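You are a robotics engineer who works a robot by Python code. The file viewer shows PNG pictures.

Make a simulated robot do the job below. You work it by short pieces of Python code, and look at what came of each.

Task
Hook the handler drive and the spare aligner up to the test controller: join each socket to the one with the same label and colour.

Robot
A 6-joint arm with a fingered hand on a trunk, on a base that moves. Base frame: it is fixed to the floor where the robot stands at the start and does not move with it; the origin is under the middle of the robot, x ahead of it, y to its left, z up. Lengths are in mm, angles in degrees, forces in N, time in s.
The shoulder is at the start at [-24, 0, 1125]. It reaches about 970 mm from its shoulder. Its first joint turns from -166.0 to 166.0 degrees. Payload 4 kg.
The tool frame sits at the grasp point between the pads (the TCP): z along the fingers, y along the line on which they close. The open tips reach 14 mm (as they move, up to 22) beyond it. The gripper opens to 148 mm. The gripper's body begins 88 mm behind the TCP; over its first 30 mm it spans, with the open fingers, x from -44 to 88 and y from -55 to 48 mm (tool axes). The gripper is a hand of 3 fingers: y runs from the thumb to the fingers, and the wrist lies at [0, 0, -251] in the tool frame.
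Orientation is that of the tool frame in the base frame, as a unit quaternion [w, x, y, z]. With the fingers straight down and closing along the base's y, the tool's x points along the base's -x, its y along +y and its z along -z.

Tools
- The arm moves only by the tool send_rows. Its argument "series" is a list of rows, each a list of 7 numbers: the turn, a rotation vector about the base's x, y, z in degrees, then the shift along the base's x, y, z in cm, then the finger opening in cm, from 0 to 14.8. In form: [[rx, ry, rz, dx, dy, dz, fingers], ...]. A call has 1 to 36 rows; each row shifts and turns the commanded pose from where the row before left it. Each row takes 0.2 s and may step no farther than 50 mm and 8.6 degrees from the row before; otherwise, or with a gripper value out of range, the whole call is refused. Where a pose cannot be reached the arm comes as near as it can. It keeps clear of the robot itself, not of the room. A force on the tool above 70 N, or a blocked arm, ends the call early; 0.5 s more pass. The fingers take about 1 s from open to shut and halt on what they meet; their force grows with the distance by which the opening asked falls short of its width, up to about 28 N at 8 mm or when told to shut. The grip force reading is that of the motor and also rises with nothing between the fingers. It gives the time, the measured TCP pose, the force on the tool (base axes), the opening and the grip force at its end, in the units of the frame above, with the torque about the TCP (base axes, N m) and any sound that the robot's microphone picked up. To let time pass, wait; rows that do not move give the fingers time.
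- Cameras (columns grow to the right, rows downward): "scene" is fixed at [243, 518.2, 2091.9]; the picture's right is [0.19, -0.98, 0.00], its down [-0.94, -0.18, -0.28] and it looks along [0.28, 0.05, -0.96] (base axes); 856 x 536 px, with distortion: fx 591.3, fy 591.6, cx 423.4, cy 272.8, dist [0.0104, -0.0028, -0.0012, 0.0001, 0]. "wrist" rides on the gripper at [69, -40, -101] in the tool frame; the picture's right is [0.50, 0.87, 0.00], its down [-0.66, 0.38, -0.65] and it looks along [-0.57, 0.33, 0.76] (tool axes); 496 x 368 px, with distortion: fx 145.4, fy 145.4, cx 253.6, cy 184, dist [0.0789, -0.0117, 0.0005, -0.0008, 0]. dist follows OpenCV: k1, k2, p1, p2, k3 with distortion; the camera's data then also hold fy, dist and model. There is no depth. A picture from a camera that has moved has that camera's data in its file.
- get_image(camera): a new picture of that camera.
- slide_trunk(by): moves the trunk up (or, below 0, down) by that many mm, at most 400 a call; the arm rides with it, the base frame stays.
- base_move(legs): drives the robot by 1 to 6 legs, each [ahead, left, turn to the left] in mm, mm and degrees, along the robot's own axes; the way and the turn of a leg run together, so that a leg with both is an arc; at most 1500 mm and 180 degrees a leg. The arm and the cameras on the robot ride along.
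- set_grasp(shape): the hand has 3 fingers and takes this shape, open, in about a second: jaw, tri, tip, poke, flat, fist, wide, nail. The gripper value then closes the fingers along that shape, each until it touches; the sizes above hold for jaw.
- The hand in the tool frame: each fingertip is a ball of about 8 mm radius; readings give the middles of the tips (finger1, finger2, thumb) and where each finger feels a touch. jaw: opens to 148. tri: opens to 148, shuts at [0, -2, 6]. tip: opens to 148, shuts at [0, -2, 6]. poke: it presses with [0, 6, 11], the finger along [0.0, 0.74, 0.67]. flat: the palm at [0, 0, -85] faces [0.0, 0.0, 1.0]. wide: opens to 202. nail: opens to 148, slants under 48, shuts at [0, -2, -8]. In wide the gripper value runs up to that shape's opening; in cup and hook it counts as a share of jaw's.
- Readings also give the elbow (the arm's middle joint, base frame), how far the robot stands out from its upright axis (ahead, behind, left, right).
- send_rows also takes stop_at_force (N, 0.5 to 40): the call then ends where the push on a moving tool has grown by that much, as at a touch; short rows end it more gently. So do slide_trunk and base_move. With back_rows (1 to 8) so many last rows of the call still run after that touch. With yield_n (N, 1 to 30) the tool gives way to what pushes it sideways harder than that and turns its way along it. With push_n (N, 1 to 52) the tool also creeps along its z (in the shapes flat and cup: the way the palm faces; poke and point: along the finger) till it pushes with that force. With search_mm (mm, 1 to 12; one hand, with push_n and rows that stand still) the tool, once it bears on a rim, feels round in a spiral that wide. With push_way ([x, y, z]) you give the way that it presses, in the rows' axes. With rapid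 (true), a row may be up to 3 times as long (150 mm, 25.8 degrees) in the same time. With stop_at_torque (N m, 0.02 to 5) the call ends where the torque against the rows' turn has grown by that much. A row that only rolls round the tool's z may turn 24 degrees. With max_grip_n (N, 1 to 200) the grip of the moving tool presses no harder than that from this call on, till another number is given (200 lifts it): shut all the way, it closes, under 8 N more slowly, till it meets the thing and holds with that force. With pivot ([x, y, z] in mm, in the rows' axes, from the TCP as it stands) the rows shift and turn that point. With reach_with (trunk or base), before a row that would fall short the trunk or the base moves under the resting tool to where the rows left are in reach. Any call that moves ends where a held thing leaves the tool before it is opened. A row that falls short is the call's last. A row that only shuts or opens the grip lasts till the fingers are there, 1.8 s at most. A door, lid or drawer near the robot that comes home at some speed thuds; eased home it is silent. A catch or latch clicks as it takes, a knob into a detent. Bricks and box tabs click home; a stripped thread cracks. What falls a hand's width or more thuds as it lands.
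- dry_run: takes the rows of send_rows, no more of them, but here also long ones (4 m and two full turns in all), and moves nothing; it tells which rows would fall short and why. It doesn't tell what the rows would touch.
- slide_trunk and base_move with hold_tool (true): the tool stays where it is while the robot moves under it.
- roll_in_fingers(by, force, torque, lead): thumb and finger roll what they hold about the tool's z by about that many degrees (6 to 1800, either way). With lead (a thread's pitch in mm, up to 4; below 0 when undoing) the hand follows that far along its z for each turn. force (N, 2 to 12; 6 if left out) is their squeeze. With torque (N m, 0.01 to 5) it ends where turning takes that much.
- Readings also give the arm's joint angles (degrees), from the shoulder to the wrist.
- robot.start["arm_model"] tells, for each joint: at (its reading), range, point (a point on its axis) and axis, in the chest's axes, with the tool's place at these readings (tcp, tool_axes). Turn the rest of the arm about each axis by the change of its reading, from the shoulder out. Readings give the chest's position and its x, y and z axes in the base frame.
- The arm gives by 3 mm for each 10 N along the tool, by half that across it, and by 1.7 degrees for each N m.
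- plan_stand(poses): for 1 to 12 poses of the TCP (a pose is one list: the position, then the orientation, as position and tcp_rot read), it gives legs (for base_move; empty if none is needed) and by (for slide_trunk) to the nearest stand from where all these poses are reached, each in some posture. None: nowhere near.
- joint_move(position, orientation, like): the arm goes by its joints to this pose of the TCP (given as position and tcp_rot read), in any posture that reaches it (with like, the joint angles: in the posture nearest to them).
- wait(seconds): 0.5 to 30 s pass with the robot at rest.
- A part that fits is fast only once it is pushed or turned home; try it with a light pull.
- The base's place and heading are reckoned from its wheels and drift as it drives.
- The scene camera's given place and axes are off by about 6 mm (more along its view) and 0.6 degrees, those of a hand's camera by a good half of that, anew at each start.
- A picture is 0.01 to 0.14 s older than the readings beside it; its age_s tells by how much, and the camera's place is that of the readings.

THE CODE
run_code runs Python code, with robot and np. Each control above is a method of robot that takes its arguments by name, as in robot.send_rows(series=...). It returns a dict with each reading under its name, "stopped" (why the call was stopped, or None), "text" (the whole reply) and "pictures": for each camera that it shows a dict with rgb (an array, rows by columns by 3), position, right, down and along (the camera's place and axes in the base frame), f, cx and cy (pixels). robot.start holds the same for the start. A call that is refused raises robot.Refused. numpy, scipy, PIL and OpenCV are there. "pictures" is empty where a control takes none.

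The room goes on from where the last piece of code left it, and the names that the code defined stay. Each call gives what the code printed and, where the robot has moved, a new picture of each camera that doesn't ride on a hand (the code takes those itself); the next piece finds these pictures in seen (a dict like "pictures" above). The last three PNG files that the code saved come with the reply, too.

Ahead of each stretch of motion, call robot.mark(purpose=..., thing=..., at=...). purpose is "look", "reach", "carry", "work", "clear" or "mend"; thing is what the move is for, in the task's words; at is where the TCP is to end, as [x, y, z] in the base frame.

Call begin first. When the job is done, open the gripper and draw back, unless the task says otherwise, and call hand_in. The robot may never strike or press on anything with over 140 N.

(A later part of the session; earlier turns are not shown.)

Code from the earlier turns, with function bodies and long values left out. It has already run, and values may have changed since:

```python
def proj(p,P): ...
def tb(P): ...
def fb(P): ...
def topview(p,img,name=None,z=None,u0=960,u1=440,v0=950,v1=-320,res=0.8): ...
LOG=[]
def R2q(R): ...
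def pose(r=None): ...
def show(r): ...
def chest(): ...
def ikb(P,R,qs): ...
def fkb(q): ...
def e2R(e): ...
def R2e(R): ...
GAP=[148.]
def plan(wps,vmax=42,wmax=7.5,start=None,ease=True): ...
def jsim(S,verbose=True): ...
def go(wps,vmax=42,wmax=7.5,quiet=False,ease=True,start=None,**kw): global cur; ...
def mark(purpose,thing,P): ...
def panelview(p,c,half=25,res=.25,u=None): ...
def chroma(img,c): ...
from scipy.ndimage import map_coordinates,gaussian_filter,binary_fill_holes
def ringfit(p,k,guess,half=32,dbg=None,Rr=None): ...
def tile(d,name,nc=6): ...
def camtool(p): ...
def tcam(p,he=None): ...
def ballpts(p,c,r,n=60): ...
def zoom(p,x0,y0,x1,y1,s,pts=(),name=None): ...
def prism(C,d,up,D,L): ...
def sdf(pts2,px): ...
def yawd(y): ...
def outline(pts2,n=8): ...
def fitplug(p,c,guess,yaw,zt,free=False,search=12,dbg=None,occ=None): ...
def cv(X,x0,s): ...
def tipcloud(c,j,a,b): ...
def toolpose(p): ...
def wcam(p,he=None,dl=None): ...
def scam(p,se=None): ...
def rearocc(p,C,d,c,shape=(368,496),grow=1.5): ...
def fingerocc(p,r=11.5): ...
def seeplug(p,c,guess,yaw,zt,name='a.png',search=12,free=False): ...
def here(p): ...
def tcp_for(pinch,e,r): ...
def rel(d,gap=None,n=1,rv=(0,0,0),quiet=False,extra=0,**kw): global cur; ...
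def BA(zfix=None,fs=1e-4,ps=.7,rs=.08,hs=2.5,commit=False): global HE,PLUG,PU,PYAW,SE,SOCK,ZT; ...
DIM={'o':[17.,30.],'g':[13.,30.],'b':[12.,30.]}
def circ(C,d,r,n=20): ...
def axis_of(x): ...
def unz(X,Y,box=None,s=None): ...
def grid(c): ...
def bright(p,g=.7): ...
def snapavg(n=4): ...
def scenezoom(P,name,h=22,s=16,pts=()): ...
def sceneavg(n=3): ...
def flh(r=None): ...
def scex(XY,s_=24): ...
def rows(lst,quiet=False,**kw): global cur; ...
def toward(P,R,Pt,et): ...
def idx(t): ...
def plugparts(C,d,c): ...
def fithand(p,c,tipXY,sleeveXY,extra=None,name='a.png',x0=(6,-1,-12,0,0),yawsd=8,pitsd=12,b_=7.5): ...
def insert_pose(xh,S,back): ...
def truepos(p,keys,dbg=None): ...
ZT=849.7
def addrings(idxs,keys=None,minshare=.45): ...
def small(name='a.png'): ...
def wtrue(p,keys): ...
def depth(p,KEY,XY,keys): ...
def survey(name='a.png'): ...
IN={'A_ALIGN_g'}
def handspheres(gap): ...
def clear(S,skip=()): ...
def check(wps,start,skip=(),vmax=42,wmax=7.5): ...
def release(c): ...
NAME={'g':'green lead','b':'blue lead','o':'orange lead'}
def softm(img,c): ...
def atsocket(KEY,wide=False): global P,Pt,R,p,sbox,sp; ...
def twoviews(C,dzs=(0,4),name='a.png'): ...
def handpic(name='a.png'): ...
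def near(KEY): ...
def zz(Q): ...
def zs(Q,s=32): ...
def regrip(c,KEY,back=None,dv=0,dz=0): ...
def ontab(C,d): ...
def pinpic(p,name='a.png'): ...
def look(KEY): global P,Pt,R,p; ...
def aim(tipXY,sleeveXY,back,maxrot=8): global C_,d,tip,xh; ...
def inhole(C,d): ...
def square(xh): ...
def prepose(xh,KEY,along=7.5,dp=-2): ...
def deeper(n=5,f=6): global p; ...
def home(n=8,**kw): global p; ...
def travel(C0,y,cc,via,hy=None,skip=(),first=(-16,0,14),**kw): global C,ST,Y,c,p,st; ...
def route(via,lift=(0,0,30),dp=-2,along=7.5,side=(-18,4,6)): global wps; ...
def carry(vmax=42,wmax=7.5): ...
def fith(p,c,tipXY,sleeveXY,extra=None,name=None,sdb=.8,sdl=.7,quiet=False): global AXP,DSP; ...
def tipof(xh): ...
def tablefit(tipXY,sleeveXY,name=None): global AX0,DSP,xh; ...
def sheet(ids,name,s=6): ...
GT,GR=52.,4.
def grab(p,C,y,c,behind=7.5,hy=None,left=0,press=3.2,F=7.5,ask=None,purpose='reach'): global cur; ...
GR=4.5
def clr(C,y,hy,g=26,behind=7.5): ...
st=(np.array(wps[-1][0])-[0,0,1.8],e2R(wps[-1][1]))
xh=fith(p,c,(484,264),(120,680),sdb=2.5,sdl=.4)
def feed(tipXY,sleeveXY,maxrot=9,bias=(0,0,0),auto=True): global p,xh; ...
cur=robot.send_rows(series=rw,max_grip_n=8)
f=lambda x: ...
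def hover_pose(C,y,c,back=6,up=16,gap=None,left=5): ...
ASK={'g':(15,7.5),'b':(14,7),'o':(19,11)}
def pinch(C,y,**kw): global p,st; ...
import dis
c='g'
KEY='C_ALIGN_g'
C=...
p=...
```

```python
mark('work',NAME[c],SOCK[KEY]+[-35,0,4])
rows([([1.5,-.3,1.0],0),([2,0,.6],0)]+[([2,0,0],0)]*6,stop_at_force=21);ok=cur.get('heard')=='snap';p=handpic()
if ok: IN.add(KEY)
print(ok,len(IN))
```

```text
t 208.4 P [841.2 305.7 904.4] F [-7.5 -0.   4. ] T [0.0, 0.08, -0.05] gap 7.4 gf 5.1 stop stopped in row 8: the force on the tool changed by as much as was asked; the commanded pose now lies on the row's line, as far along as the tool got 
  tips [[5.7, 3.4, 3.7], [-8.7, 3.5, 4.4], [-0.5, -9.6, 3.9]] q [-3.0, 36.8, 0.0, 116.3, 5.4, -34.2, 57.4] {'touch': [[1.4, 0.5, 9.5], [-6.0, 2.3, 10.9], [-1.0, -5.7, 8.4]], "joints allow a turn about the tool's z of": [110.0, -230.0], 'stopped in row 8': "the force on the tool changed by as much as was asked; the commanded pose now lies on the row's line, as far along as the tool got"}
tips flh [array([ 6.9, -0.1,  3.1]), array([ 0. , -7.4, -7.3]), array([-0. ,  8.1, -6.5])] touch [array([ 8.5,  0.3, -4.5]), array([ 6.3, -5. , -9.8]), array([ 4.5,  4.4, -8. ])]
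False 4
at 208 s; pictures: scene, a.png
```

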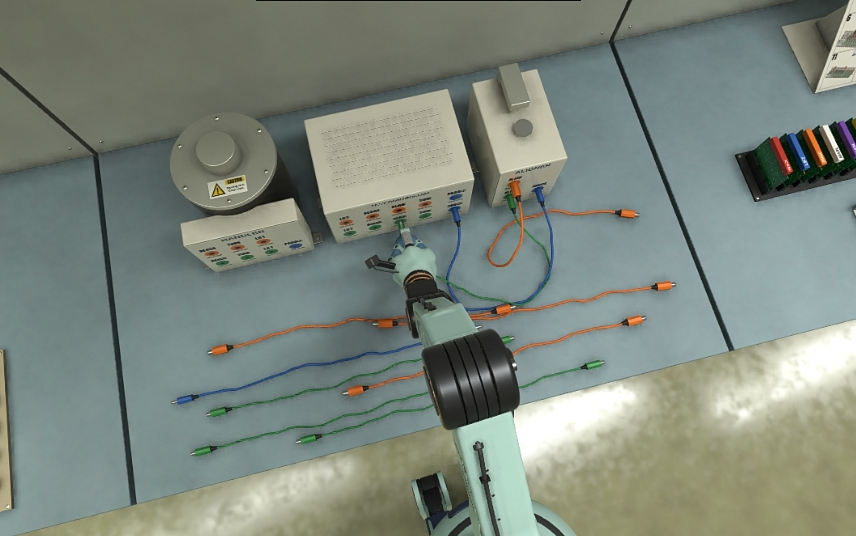

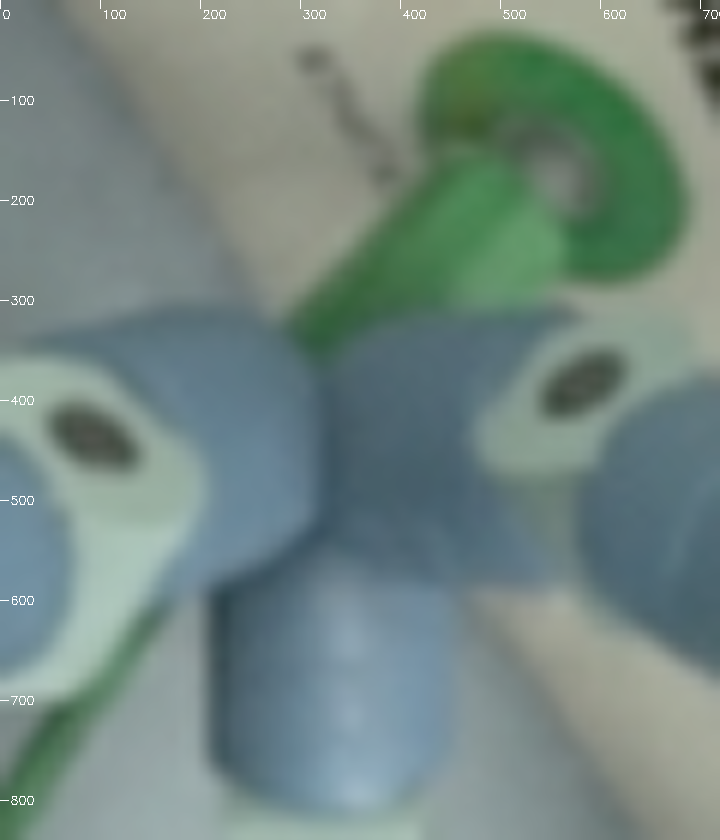

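```python
rows([([-.5,0,1.5],0),([0,0,1.7],0),([0,0,0],0)]);p=handpic()
```

```text
t 209.0 P [840.6 306.  905.7] F [-6.3 -1.6  0.4] T [0.01, 0.11, -0.05] gap 6.9 gf 4.4 stop None 
  tips [[5.7, 3.4, 3.7], [-9.0, 4.2, 5.0], [-0.2, -8.9, 5.0]] q [-3.2, 36.6, 0.0, 116.6, 6.0, -34.4, 56.9] {'touch': [None, [-7.2, 2.6, 12.3], [-0.2, -5.3, 9.7]], "joints allow a turn about the tool's z of": [110.0, -230.0]}
tips flh [array([ 6.9, -0.1,  3.1]), array([ 0.6, -8.1, -7.6]), array([ 1.2,  7.6, -6.7])] touch [None, array([  6.9,  -5.9, -11.3]), array([ 6. ,  4.5, -8.1])]
at 209 s; pictures: scene, a.png
```

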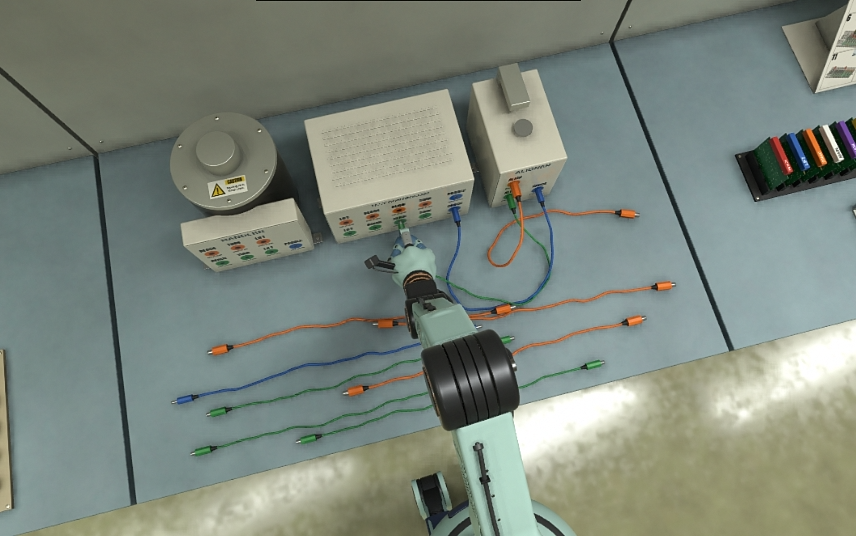

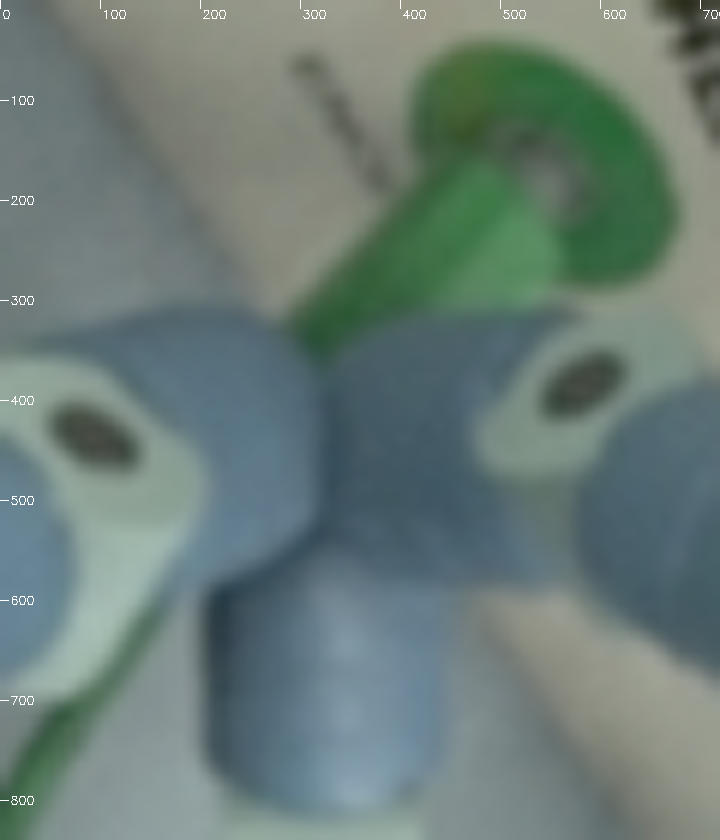

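```python
rows([([0.3,0.3,1.5],0),([0.7,0.2,1.5],0)]+[([2,0,0],0)]*6,stop_at_force=17);ok=cur.get('heard')=='snap';p=handpic()
if ok: IN.add(KEY)
print(ok,len(IN))
```

```text
t 210.9 P [848.2 305.8 910.5] F [-19.8  -2.2   2.2] T [-0.03, 0.3, -0.08] gap 7.7 gf 4.7 stop None 
  tips [[5.4, 2.5, 2.8], [-13.7, 2.6, 4.9], [0.2, -10.6, 6.5]] q [-3.0, 36.4, 0.0, 114.9, 6.3, -31.9, 56.6] {'touch': [None, [-13.5, -0.9, 12.0], [-4.2, -9.5, 12.4]], "joints allow a turn about the tool's z of": [110.0, -230.0]}
tips flh [array([5.8, 0.5, 3. ]), array([ -2.4,  -9.1, -11.4]), array([ 2.1,  9.3, -8. ])] touch [None, array([  2.3,  -6. , -16.9]), array([  4.9,   6.1, -14.2])]
False 4
at 211 s; pictures: scene, a.png
```

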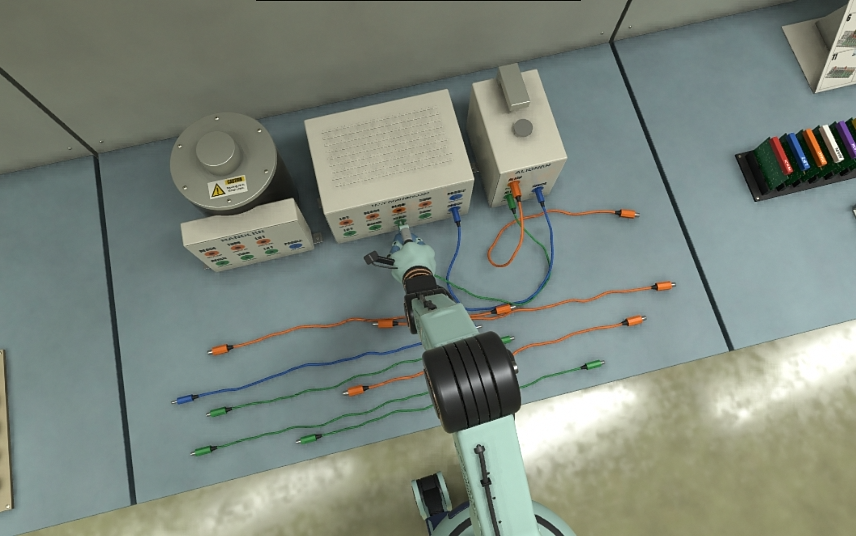

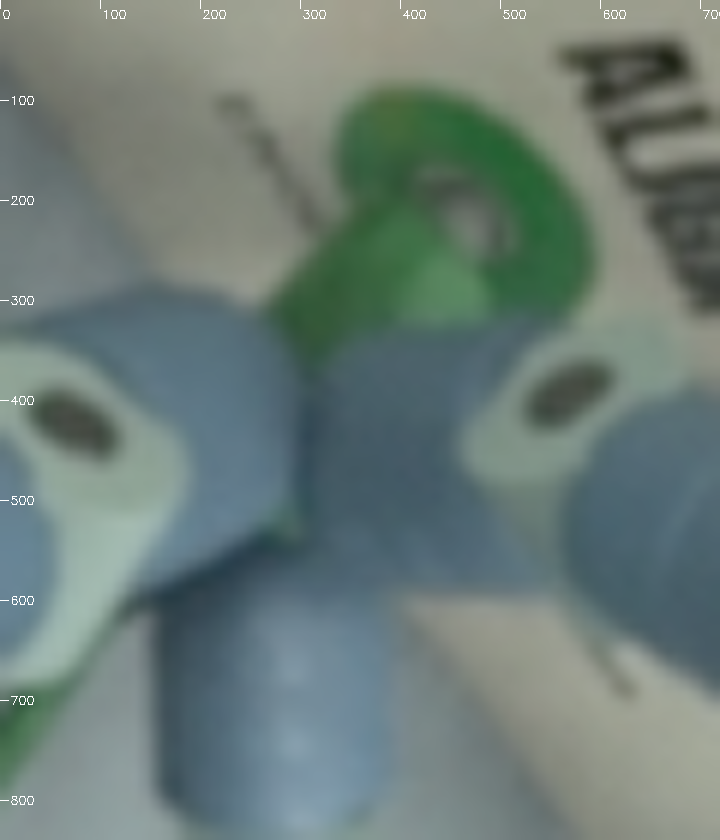

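```python
mark('mend',NAME[c],SOCK[KEY]+[-46,0,0])
rows([([-7,0,0],8),([-6,0,0],17),([-2,0,0],21)],quiet=True)
P,R=pose();print(P)
p=handpic('b.png')
T=SOCK[KEY]+[-46.5,0.5,-0.5];dP,rv=toward(P,R,T,(0,61,0));print(T,dP,rv)
rows([(dP/2,21,rv/2),(dP/2,21,rv/2)]);p=handpic()
```

```text
[843.2 306.5 911.2]
[836.8 306.3 898.1] [ -6.4  -0.2 -13.1] [-0.  -7.1  0.3]
t 212.6 P [837.4 307.2 898. ] F [ 0.5 -0.1 -0.1] T [-0.01, -0.0, -0.01] gap 23.6 gf 0.2 stop None 
  tips [[16.5, 8.1, 5.7], [-17.8, 9.0, 6.0], [0.2, -19.1, 4.9]] q [-3.1, 40.4, 0.0, 119.5, 3.8, -48.7, 58.8] {"joints allow a turn about the tool's z of": [110.0, -230.0]}
tips flh [array([15.6,  1.2, 11.2]), array([ -1.8, -16.7, -12.3]), array([ -1.7,  16.6, -10.4])] touch []
at 213 s; pictures: scene, b.png, a.png
```

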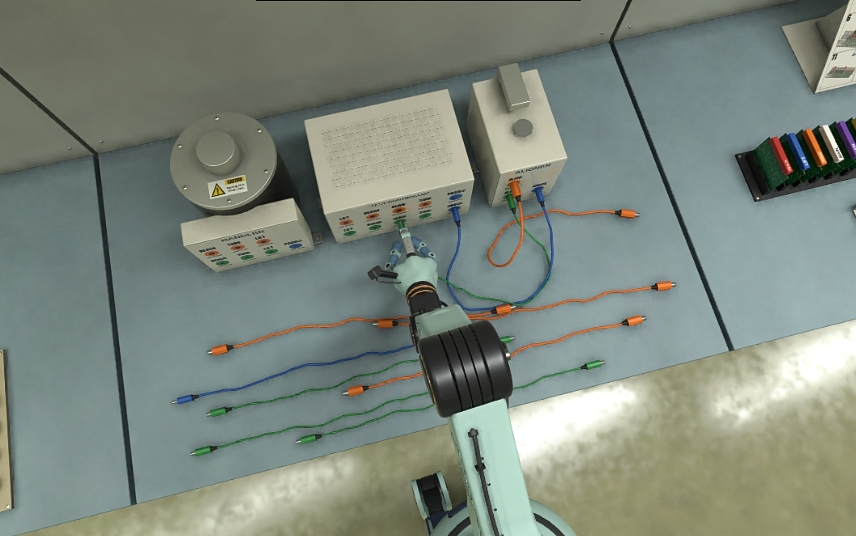

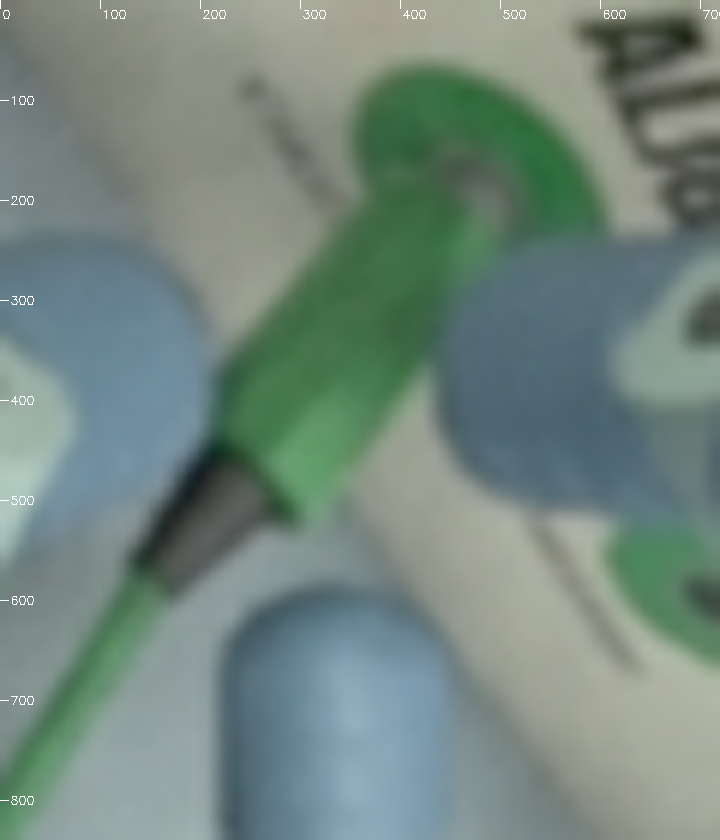

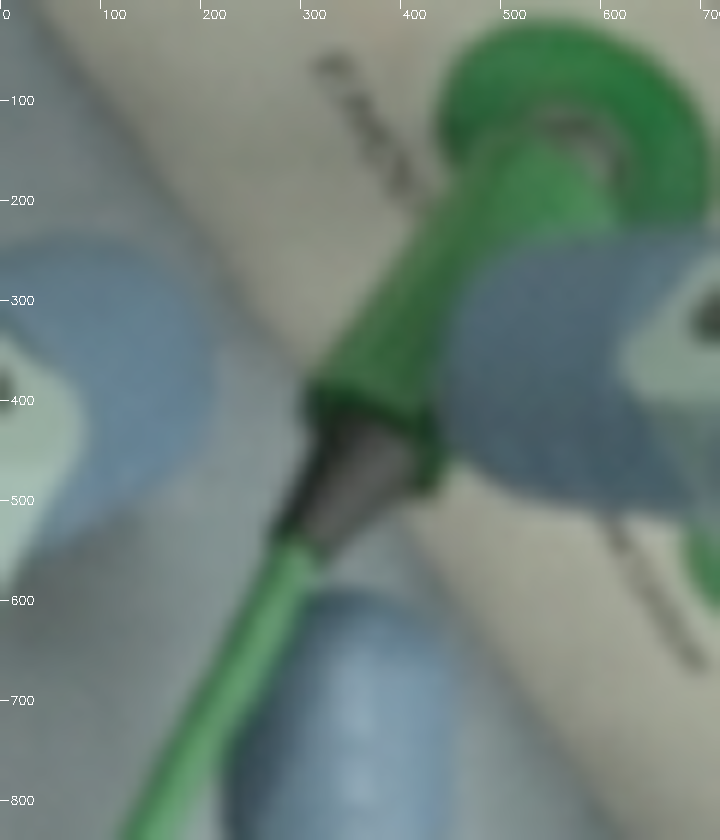

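```python
print(depth(p,KEY,(297,548),[KEY,'C_TURN_g']),depth(LOG[-2],KEY,(152,582),[KEY,'C_TURN_g']))
print(truepos(p,[KEY,'C_TURN_g','C_REACH_g']),SOCK[KEY])
```

```text
(np.float64(9.3), array([ 2.2, -1.6])) (np.float64(8.5), array([ 1.7, -1. ]))
(array([835.9, 306.8, 898.8]), array([-1.3, -0.3,  1.1]), ['C_ALIGN_g', 'C_TURN_g', 'C_REACH_g'], array([ 0.7,  0.5, -0.2, -0.1, -0.2, -0.1])) [883.3 305.8 898.6]
at 213 s; pictures: none, as the robot has not moved
```

```python
rows([([.5,-.5,0],0),([0,0,0],0)],max_grip_n=12)
rows([([0,0,2],0),([0.5,0,2],0)]);p=handpic()
```

```text
t 214.1 P [837.7 306.6 898.3] F [-0.5 -0.9  3.1] T [0.02, -0.14, 0.02] gap 8.9 gf 11.7 stop None 
  tips [[15.0, 8.2, 5.0], [-8.0, 5.9, 5.1], [0.4, -8.7, 5.7]] q [-3.0, 40.5, 0.0, 119.4, 3.8, -48.8, 58.8] {'touch': [[12.0, 7.2, 12.9], [-3.6, 1.0, 4.5], [-0.9, -2.8, 5.4]], "joints allow a turn about the tool's z of": [110.0, -230.0]}
tips flh [array([14.3,  0.4, 10.6]), array([ 1.7, -9.1, -6.2]), array([ 2.1,  7.7, -6.6])] touch [array([18.7, -0.2,  3.4]), array([ 2. , -2.7, -4.8]), array([ 3.,  2., -5.])]
t 215.0 P [838.1 306.3 900.4] F [ 1.4 -0.2  1.9] T [0.02, -0.06, 0.01] gap 8.3 gf 8.0 stop None 
  tips [[13.3, 7.5, 4.8], [-8.0, 5.9, 5.1], [0.4, -8.7, 5.7]] q [-3.0, 40.0, 0.0, 119.5, 3.8, -48.3, 58.8] {'touch': [[10.6, 6.3, 11.1], [-4.2, 2.2, 4.4], [0.5, -3.8, 5.2]], "joints allow a turn about the tool's z of": [110.0, -230.0]}
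tips flh [array([13. ,  0.2,  9.3]), array([ 1.7, -9.1, -6.2]), array([ 2.1,  7.7, -6.6])] touch [array([16.3, -0.2,  3.2]), array([ 2. , -4. , -4.7]), array([ 3.3,  3.5, -4.3])]
at 215 s; pictures: scene, a.png
```

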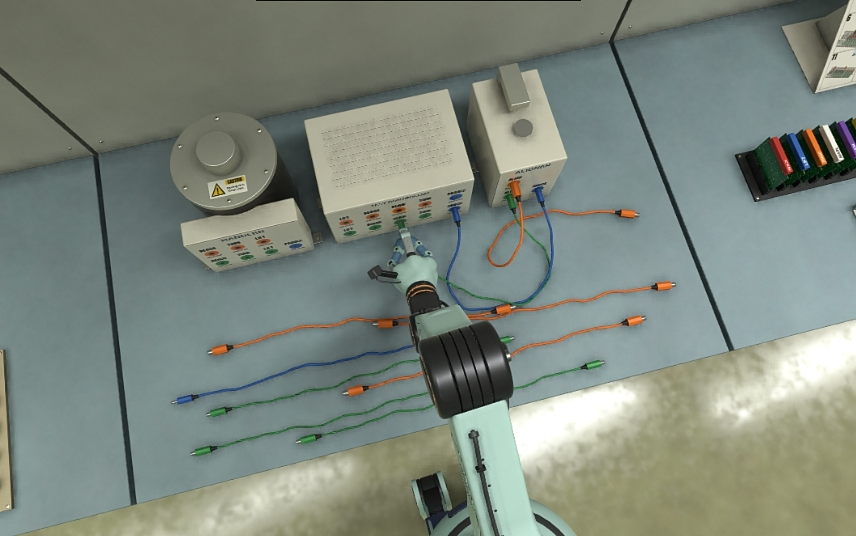

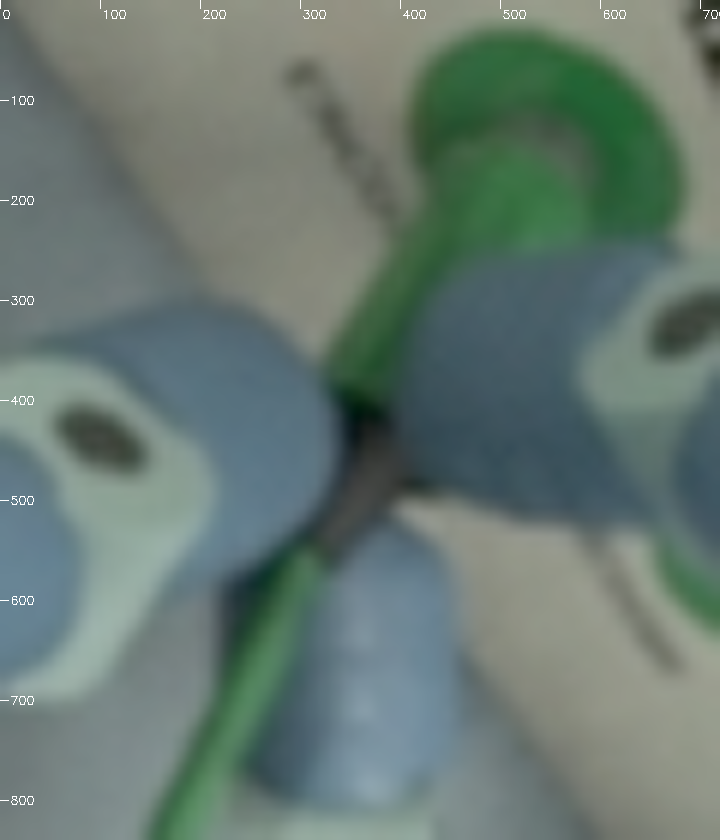

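```python
print(depth(p,KEY,(305,555),[KEY,'C_TURN_g','C_REACH_g']))
mark('work',NAME[c],SOCK[KEY]+[-35,0,4])
rows([([2,0,1.2],0)]+[([2,0,0],0)]*9,stop_at_force=24);ok=cur.get('heard')=='snap';p=handpic()
if ok: IN.add(KEY)
print(ok,len(IN))
```

```text
(np.float64(7.7), array([ 0., -0.]))
t 217.3 P [845.8 306.5 903.5] F [-20.9   3.    4.1] T [0.02, -0.11, 0.05] gap 8.5 gf 12.1 stop None 
  tips [[11.4, 6.6, 4.8], [-8.9, 2.8, 5.4], [0.3, -9.5, 5.6]] q [-2.8, 40.3, 0.0, 117.4, 3.5, -46.3, 58.7] {'touch': [[9.0, 5.2, 11.3], [-4.2, 0.7, 5.2], [-0.8, -5.1, 5.7]], "joints allow a turn about the tool's z of": [110.0, -230.0], 'heard': 'snap'}
tips flh [array([11.8, -0. ,  7.6]), array([ 0.5, -6.9, -8.3]), array([ 1.8,  8.4, -7. ])] touch [array([15.3, -0. ,  1.5]), array([ 2.2, -2.7, -5.8]), array([ 2.6,  4. , -6. ])]
True 5
at 217 s; pictures: scene, a.png
```

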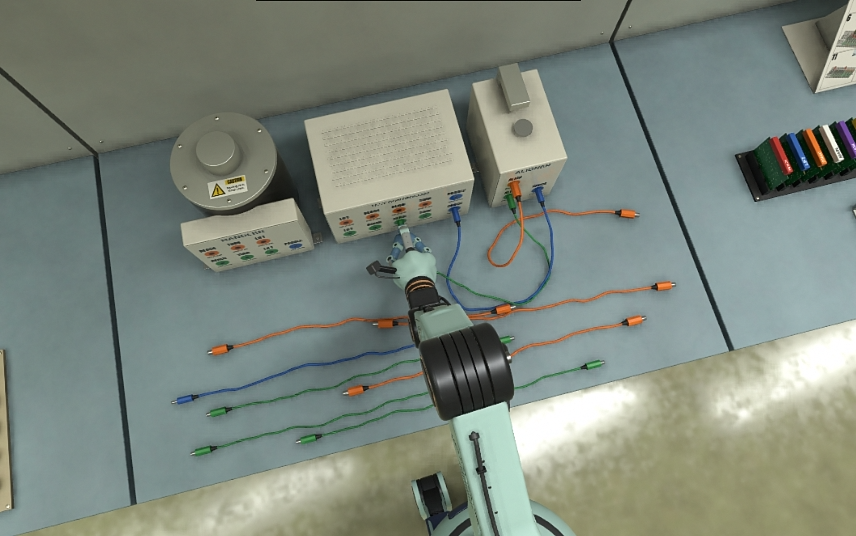

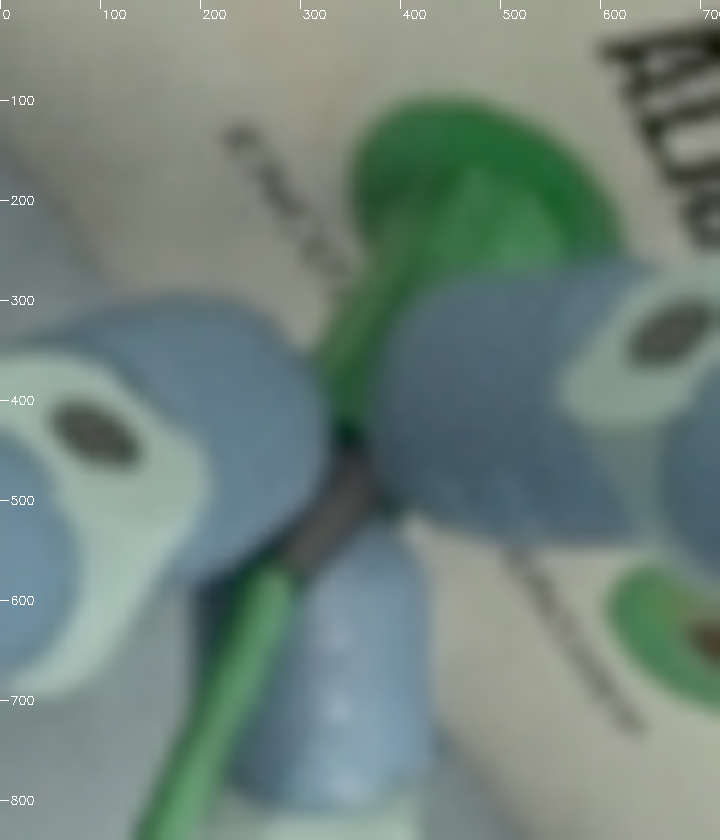

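```python
def home(n=10,gap0=7,dv=0,dz=0,lift=5,f=24,push=True):
    """take the half-seated plug from below behind its shoulder, level it and press it home"""
    global p
    mark('work',NAME[c],SOCK[KEY]+[-37,0,4])
    P,R=pose();F=tb(cur['contact_force']);k=DIM[c][0]-13;b=min(7,max(2,-F[0]*.5))
    rows([([-b,0,0],17+k),([0,0,0],21+k)],quiet=True)
    off=pose()[0]*0
    try: off=truepos(p,[KEY]+sorted(near(KEY),key=lambda q:np.linalg.norm(SOCK[q]-SOCK[KEY]))[1:2])[1]
    except Exception as e: print(e)
    P,R=pose();T=SOCK[KEY]+[-39.5-gap0,dv-off[1],-0.5+dz];dP,rv=toward(P,R,T,(0,61,0));print('regrip',dP,rv,off)
    rows([(dP/2,22+k,rv/2),(dP/2,22+k,rv/2),([0,0,0],0),([0,0,0],0),([0,0,lift/2],0),([1,0,lift/2],0)],max_grip_n=12)
    p=handpic('b.png')
    if not push: return
    return pushhome(n,f)
def pushhome(n=10,f=24):
    global p
    rows([([2,0,0],0)]*n,stop_at_force=f);ok=cur.get('heard')=='snap';p=handpic()
    if ok: IN.add(KEY)
    print('HOME' if ok else 'NO SNAP',KEY,len(IN));return ok
def cablefit(p,col,A,Bp,r,half=9,name=None):
    """centre line of a cable lying near the segment A-B (bench u,v); p is a camera in base axes"""
    A=np.array(A,float);Bp=np.array(Bp,float);L=np.linalg.norm(Bp-A);d=(Bp-A)/L;n=np.array([-d[1],d[0]])
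    M=softm(p['rgb'],col);out=[]
    for s in np.arange(0,L+.1,5):
        t=np.arange(-half,half+.01,.25);Q=np.c_[A+s*d+t[:,None]*n,np.full(len(t),ZT+r)]
        uv=proj(p,fb(Q));m=map_coordinates(M,[uv[:,1],uv[:,0]],order=1)
        if m.sum()>2: w=m**2;out.append(np.r_[A+s*d+n*(w@t)/w.sum(),m.sum()*.25/m.max()])
    return np.array(out)
print(depth(p,KEY,(282,572),[KEY,'C_TURN_g','C_REACH_g']))
travel((588,753),90,'g',[(745,400,965,22,56),(630,620,950,66,53)])
```

```text
(np.float64(0.2), array([-0.5,  0.3]))
16 rows; joint step,err,min q5,q 10.0 0.0 36.0 [-33.  42. 108. -82. -41.  94.] {'panel': 23, 'table': 16, 'plugs': 69}
t 222.1 P [584.4 742.7 890.9] F [-0.3 -0.2 -0.1] T [-0.02, -0.01, 0.0] gap 25.9 gf 0.0 stop None 
  tips [[17.6, 10.3, 6.1], [-18.1, 11.2, 6.4], [-0.2, -21.9, 5.3]] q [-33.0, 41.6, 0.0, 109.2, -80.2, -40.6, 93.1] {"joints allow a turn about the tool's z of": [80.0, -260.0]}
plug [587.9 755.6 856.2] 88.7 [] 0.057
at 222 s; pictures: scene, b.png, w.png
```

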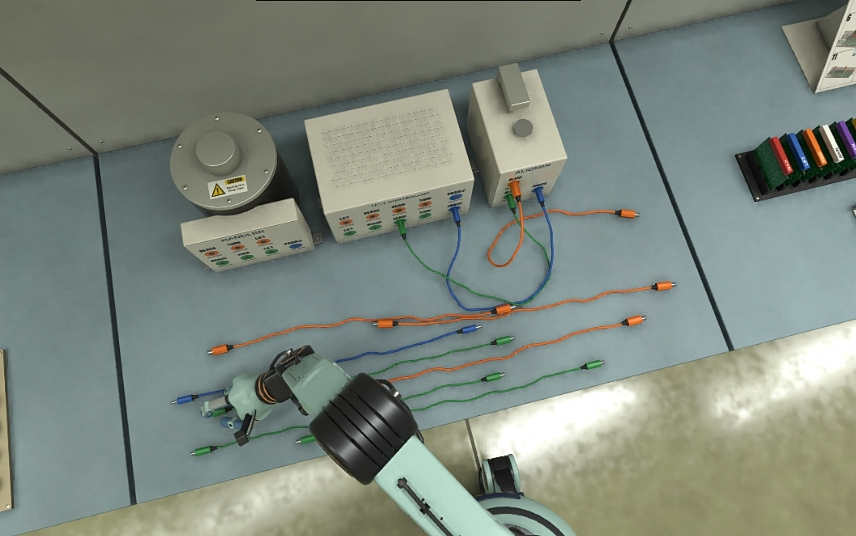

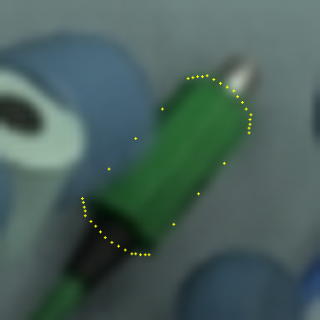

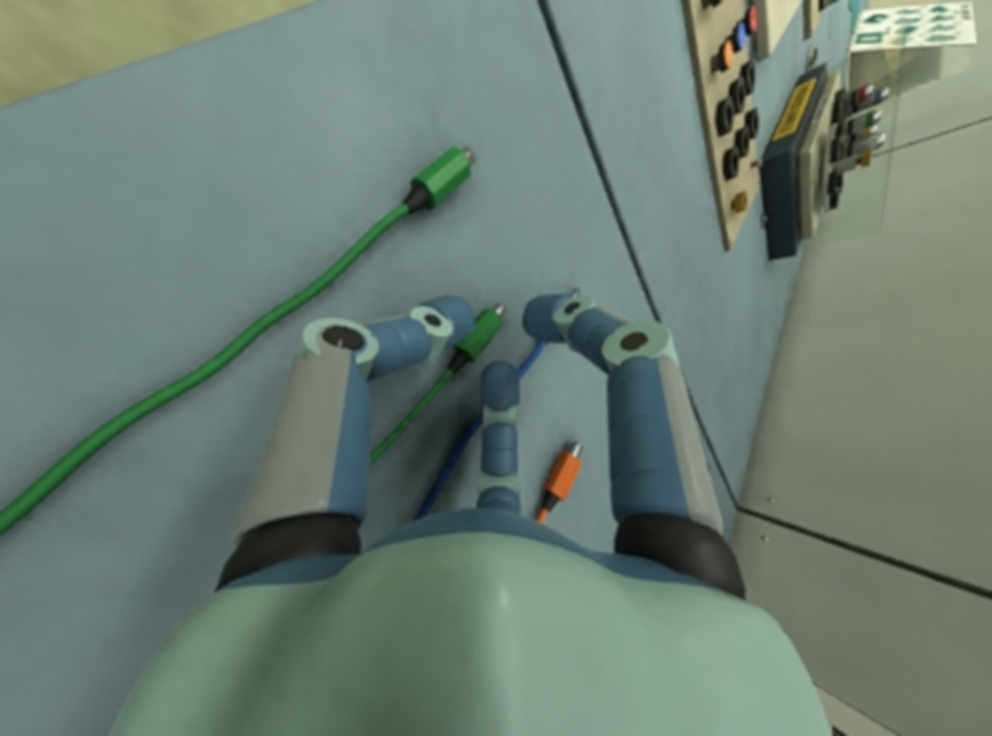

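```python
w=wcam(p)
print(cablefit(w,'b',(629,690),(629,785),2.7,half=12).round(1))
print(cablefit(w,'g',(588,690),(588,725),2,half=12).round(1))
print(cablefit(w,'g',(521,690),(521,760),2,half=12).round(1))
o=topview(w,w['rgb'],'b.png',z=ZT+2.7,u0=730,u1=490,v0=860,v1=660,res=.3)
s=survey('a.png')
print(cablefit(scam(s),'b',(629,745),(629,785),2.7,half=12).round(1))
```

```text
[[625.2 690.    5.3]
 [624.8 695.    5.7]
 [624.4 700.    5.1]
 [623.5 705.    5.6]
 [623.2 710.    5.2]
 [623.5 715.    5.2]
 [624.  720.    4.5]
 [629.9 765.    4.6]
 [630.3 770.    5. ]
 [630.6 775.    4.8]
 [630.9 780.    4.9]
 [631.1 785.    5.8]]
[[588.9 690.    4.1]
 [589.3 695.    4.3]
 [589.6 700.    4.4]
 [589.8 705.    4.7]
 [590.  710.    4.7]
 [590.1 715.    4.7]
 [590.3 720.    4.7]
 [590.3 725.    4.7]]
[[522.2 690.    3.7]
 [522.1 695.    3.8]
 [522.3 700.    3.9]
 [522.7 705.    3.9]
 [523.  710.    3.9]
 [523.2 715.    3.9]
 [523.1 720.    4. ]
 [522.8 725.    3.9]
 [522.4 730.    3.9]
 [522.  735.    3.9]
 [521.6 740.    3.9]
 [521.3 745.    4.1]
 [520.8 750.    4. ]
 [520.5 755.    4. ]
 [520.4 760.    4.2]]
[[629.1 745.    4.6]
 [629.  750.    3.7]
 [629.3 755.    4.7]
 [629.3 760.    4.2]
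 [629.7 765.    4.6]
 [629.7 770.    4.8]
 [630.2 775.    4.7]
 [630.  780.    4.6]
 [630.4 785.    4.9]]
at 222 s; pictures: b.png, a.png
```

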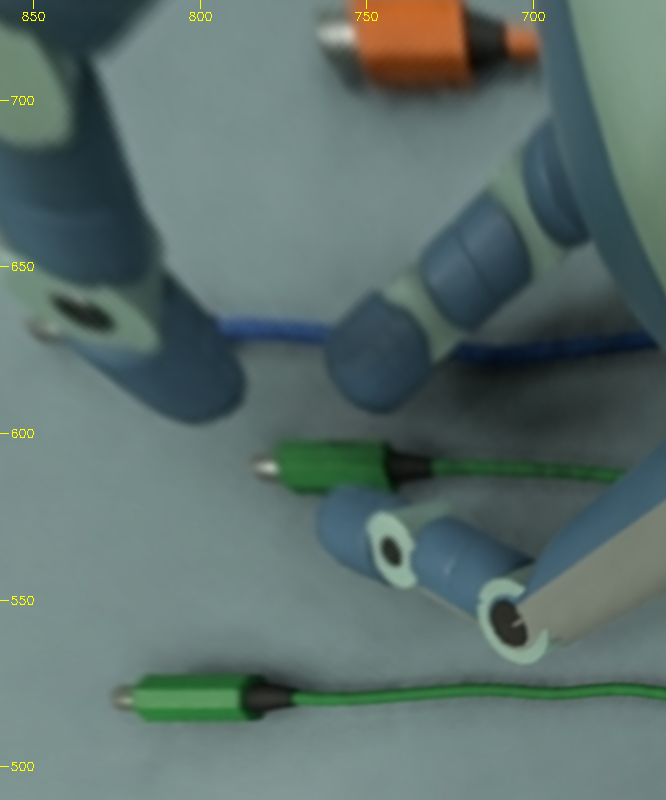

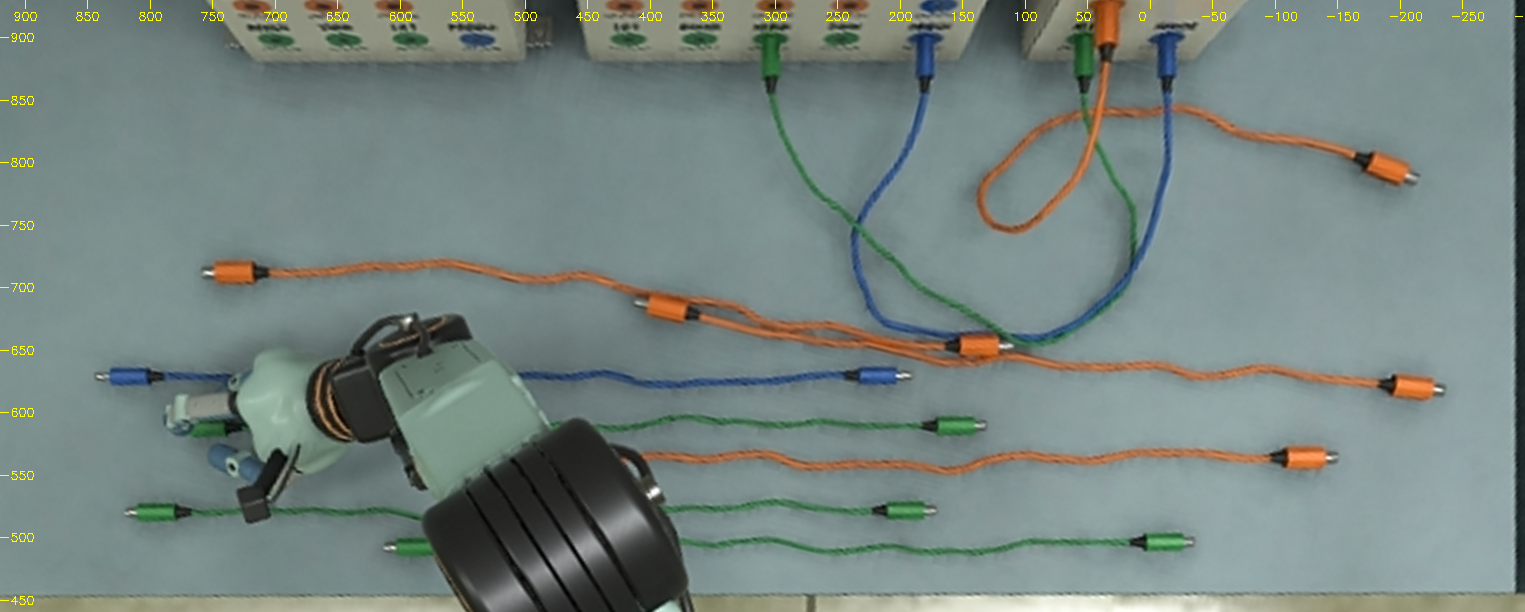

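```python
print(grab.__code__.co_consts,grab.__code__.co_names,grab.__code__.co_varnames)
ins=[(i.opname,i.argrepr) for i in dis.get_instructions(grab) if i.opname not in('PUSH_NULL','RESUME','PRECALL','CACHE')]
print(' | '.join((a if o.startswith('LOAD') else o+' '+a) for o,a in ins))
```

```text
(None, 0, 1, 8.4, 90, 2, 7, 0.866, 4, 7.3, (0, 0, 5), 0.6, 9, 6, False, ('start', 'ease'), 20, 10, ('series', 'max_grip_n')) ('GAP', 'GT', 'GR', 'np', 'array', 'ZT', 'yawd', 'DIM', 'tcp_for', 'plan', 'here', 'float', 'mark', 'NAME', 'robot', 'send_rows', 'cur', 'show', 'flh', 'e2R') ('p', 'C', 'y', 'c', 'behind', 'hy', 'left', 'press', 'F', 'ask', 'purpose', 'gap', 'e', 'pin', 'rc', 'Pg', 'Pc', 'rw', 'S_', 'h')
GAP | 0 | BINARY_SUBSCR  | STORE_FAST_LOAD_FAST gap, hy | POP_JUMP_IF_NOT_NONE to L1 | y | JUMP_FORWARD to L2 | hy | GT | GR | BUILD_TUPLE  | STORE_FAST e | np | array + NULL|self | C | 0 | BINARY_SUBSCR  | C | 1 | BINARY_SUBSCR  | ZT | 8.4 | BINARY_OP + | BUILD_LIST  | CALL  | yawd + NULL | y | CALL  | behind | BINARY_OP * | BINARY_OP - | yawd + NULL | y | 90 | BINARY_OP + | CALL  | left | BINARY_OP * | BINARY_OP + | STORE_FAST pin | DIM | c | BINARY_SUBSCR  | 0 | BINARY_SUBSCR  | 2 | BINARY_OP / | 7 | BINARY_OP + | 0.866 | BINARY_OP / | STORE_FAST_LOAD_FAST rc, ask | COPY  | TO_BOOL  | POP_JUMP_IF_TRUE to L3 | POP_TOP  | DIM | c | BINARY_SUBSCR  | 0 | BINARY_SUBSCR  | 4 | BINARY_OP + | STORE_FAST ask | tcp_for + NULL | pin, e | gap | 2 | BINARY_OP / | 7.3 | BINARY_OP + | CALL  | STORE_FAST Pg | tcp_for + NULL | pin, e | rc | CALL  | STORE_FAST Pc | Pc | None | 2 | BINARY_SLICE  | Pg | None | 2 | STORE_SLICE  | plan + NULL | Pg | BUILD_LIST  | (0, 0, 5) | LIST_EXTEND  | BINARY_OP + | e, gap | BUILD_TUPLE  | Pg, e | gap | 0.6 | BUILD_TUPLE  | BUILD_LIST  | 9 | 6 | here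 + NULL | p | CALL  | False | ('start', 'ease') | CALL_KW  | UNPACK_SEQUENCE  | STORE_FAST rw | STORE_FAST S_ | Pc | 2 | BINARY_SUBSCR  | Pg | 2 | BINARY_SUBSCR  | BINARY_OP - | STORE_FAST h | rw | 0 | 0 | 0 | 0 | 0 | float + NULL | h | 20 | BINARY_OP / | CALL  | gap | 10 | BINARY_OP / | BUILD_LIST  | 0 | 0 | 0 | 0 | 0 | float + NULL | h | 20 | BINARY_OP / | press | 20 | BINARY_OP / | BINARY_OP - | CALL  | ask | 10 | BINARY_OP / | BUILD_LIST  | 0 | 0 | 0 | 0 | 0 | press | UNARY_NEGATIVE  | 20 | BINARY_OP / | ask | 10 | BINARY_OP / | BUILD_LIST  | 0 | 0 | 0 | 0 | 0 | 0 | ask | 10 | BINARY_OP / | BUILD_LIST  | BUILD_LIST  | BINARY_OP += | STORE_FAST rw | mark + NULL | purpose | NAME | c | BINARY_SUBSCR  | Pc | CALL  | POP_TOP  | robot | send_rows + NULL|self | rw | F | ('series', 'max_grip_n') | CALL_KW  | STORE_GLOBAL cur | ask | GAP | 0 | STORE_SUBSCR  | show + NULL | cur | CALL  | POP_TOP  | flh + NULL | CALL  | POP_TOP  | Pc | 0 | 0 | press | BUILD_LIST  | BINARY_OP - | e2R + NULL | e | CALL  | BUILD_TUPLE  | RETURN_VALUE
at 222 s; pictures: none, as the robot has not moved
```

```python
KEY='H_TURN_g';GAP[0]=24
pinch(C,89,ask=15.5)
```

```text
t 224.0 P [587.7 746.7 866.4] F [-3.8 -1.6  7.9] T [-0.01, 0.16, 0.02] gap 16.5 gf 4.6 stop None 
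  tips [[7.3, 4.1, 1.6], [-10.5, 9.4, 5.4], [0.1, -13.9, 5.5]] q [-33.3, 45.3, 0.0, 107.2, -77.7, -40.3, 91.2] {'touch': [[2.7, 3.6, 9.9], [-8.1, 3.6, 4.1], [-3.9, -13.7, 9.7]], "joints allow a turn about the tool's z of": [80.0, -260.0]}
tips flh [array([6.3, 0.1, 5.7]), array([  1.7, -13.4,  -6.8]), array([ 0.3, 12.1, -8.8])] touch [array([10.4, -1.8, -2.7]), array([ 0.1, -7.2, -6.6]), array([  1.6,   9.9, -14. ])]
at 224 s; pictures: scene, a.png
```

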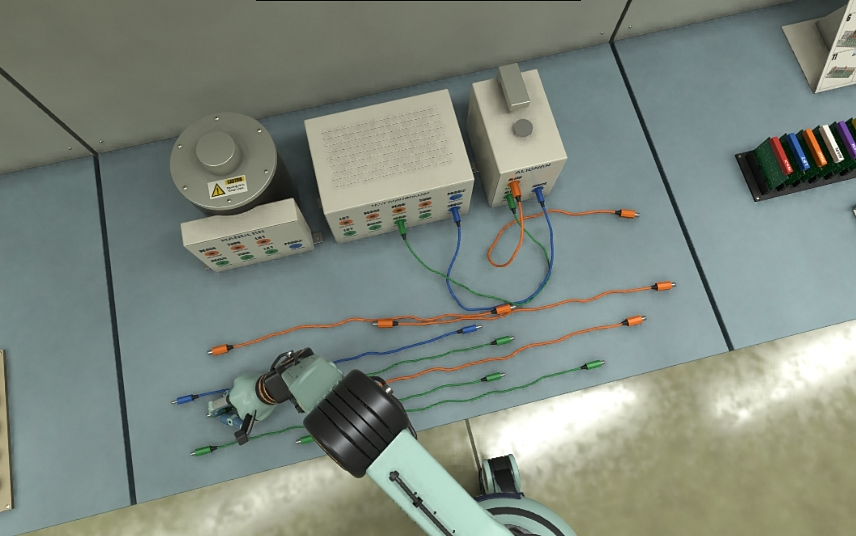

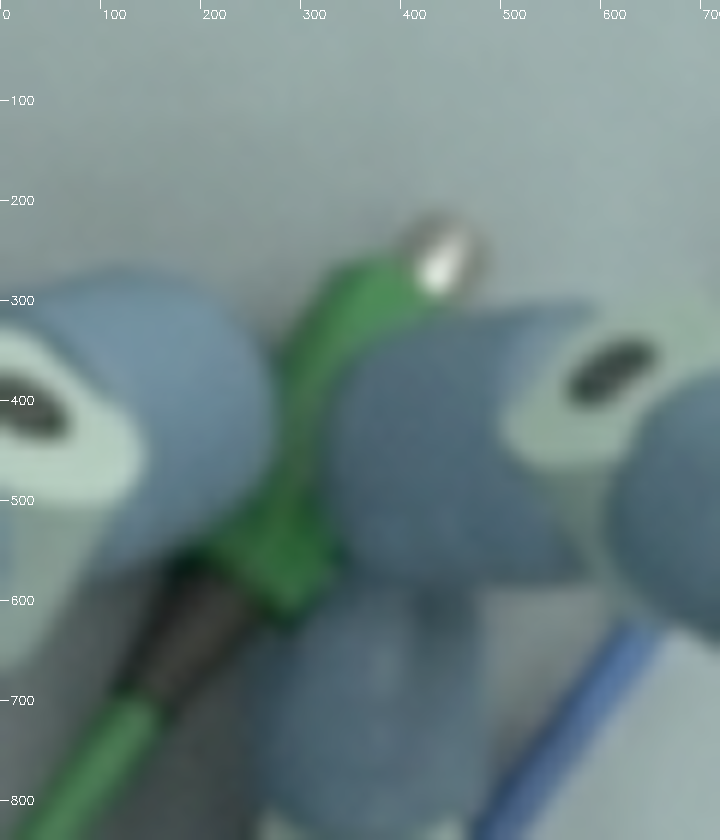

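```python
tablefit((440,253),(145,705),'b.png')
def plugworld(p,xh):
    Ph,Rh=here(p);C_,d_=axis_of(xh);return Ph+Rh@C_,Rh@d_
Cw,dw=plugworld(p,xh);print(Cw,np.degrees(np.arctan2(dw[1],dw[0])),st[0],here(p)[0])
w=wcam(p)
print(cablefit(w,'b',(629,700),(629,790),2.5,half=12).round(1))
o=topview(w,w['rgb'],'a.png',z=ZT+2.5,u0=730,u1=490,v0=860,v1=660,res=.3)
```

```text
centre [  8.6  -0.  -10.3] yaw,pitch [4.8 0.5] dSP -0.4 nose [ 30.6   1.8 -10.2] axis at pinch [ -0.7 -10.4] from rear 6.7 res [ 0.1 -0.1 -0.1  0.1 -0.1  0.   0.5  0.  -0.3 -0.1 -0.1]
[587.5 754.6 855.3] 93.65045654359544 [588.5 747.9 864.9] [588.2 746.1 866.5]
[[624.3 700.    4.8]
 [623.4 705.    4.2]
 [629.  745.    4.9]
 [629.1 750.    5.7]
 [629.6 755.    5. ]
 [630.1 760.    5.3]
 [630.6 765.    5.5]
 [631.4 770.    5. ]]
at 224 s; pictures: b.png, a.png
```

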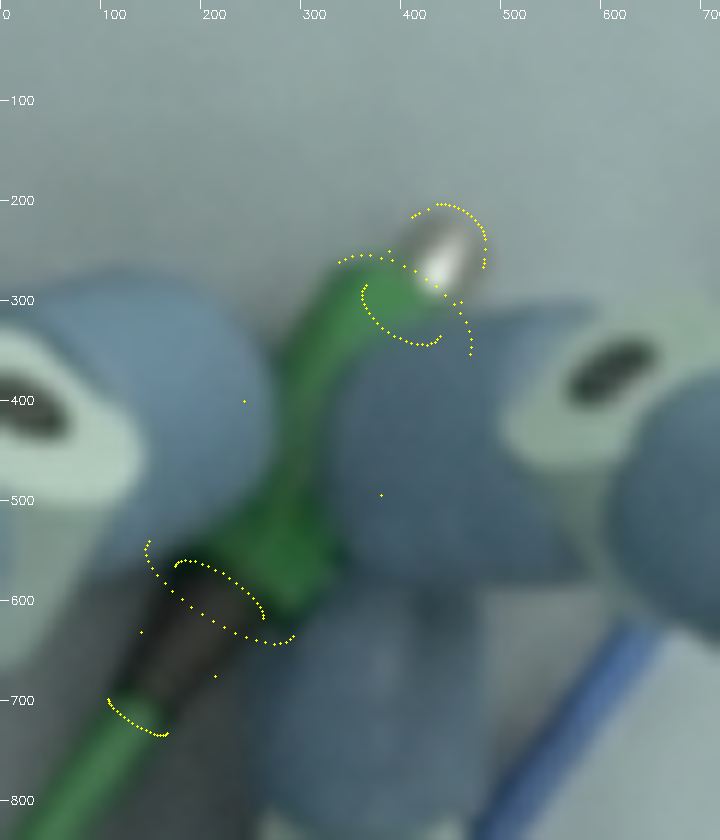

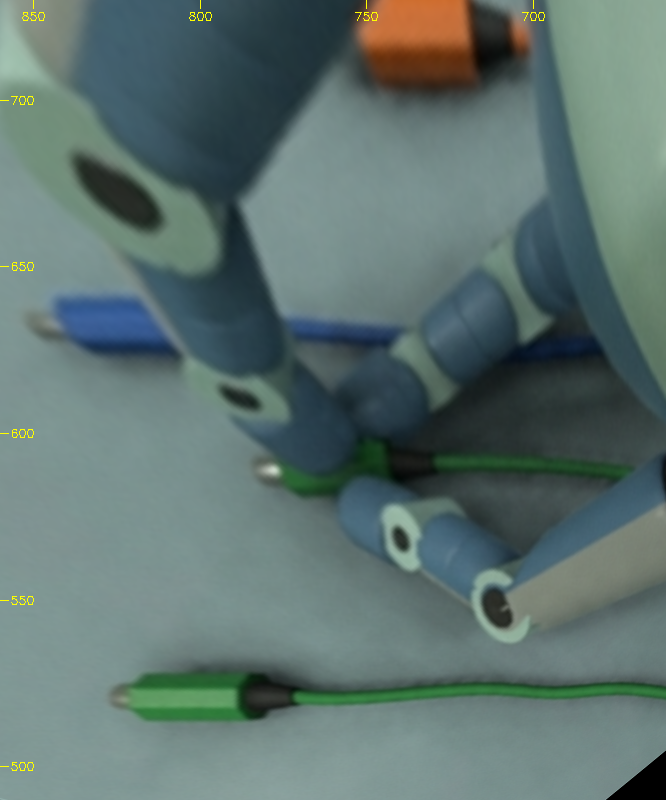

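```python
def seat(Q,yq,Dq,rise=4,up=13,ask=10,light=None,purpose='carry'):
    """hop the pinched plug onto a cable that runs through Q at yaw yq, and let the fingertips sink beside it"""
    global st,p
    Ph,Rh=here(p);Cw,dw=plugworld(p,xh);dy=yq-np.degrees(np.arctan2(dw[1],dw[0]));dy=(dy+180)%360-180
    e0=R2e(st[1]);e1=np.array([e0[0]+dy,GT,GR]);C_,_=axis_of(xh);T=np.r_[Q,0]-e2R(e1)@C_
    T[2]=ZT+17.9+Dq-rise-1.5;light=light or ASK[c][0]+.5
    GAP[0]=ask;top=max(st[0][2],T[2]-2)+up
    w_=[(np.r_[st[0][:2]*.9+T[:2]*.1,top-2],e0,ask),(np.r_[st[0][:2]*.1+T[:2]*.9,top],e1,ask),(T+[0,0,rise+2],e1,ask,.5)]
    rw,S_=plan(w_,22,7,start=st,ease=False);h=(rise+2)/2
    rw+=[[0,0,0,0,0,-h/10,light/10]]*2+[[0,0,0,0,0,0,light/10]]
    print(T,e1,len(rw),jsim(S_,False),clear(S_));mark(purpose,NAME[c],T)
    global cur
    cur=robot.send_rows(series=rw,max_grip_n=7);GAP[0]=light;st=(T,e2R(e1));show(cur);flh();p=handpic()
seat((629.8,756),85,5)
```

```text
[629.2 747.6 867.1] [80.3 52.   4.5] 6 (np.float64(8.0), np.float64(0.0), np.float64(37.0), array([-33.,  45., 105., -71., -37.,  92.])) {'panel': 210, 'table': 2, 'plugs': 292}
t 225.7 P [631.4 747.7 869.1] F [0.9 0.5 3.8] T [0.01, -0.05, 0.04] gap 15.5 gf 0.0 stop None 
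  tips [[15.4, 8.7, 5.9], [-11.8, 8.7, 5.8], [-0.9, -15.8, 5.9]] q [-32.7, 45.7, 0.0, 104.9, -70.7, -36.8, 91.7] {'touch': [None, [-17.0, 7.3, 9.6], [-3.6, -12.5, 8.7]], "joints allow a turn about the tool's z of": [80.0, -260.0]}
tips flh [array([15.4,  0.2, 10.6]), array([  1.1, -13.4,  -8.2]), array([ -0.5,  13.2, -10.5])] touch [None, array([  1. , -14.8, -14.6]), array([  1.3,   9. , -12.7])]
at 226 s; pictures: scene, a.png
```

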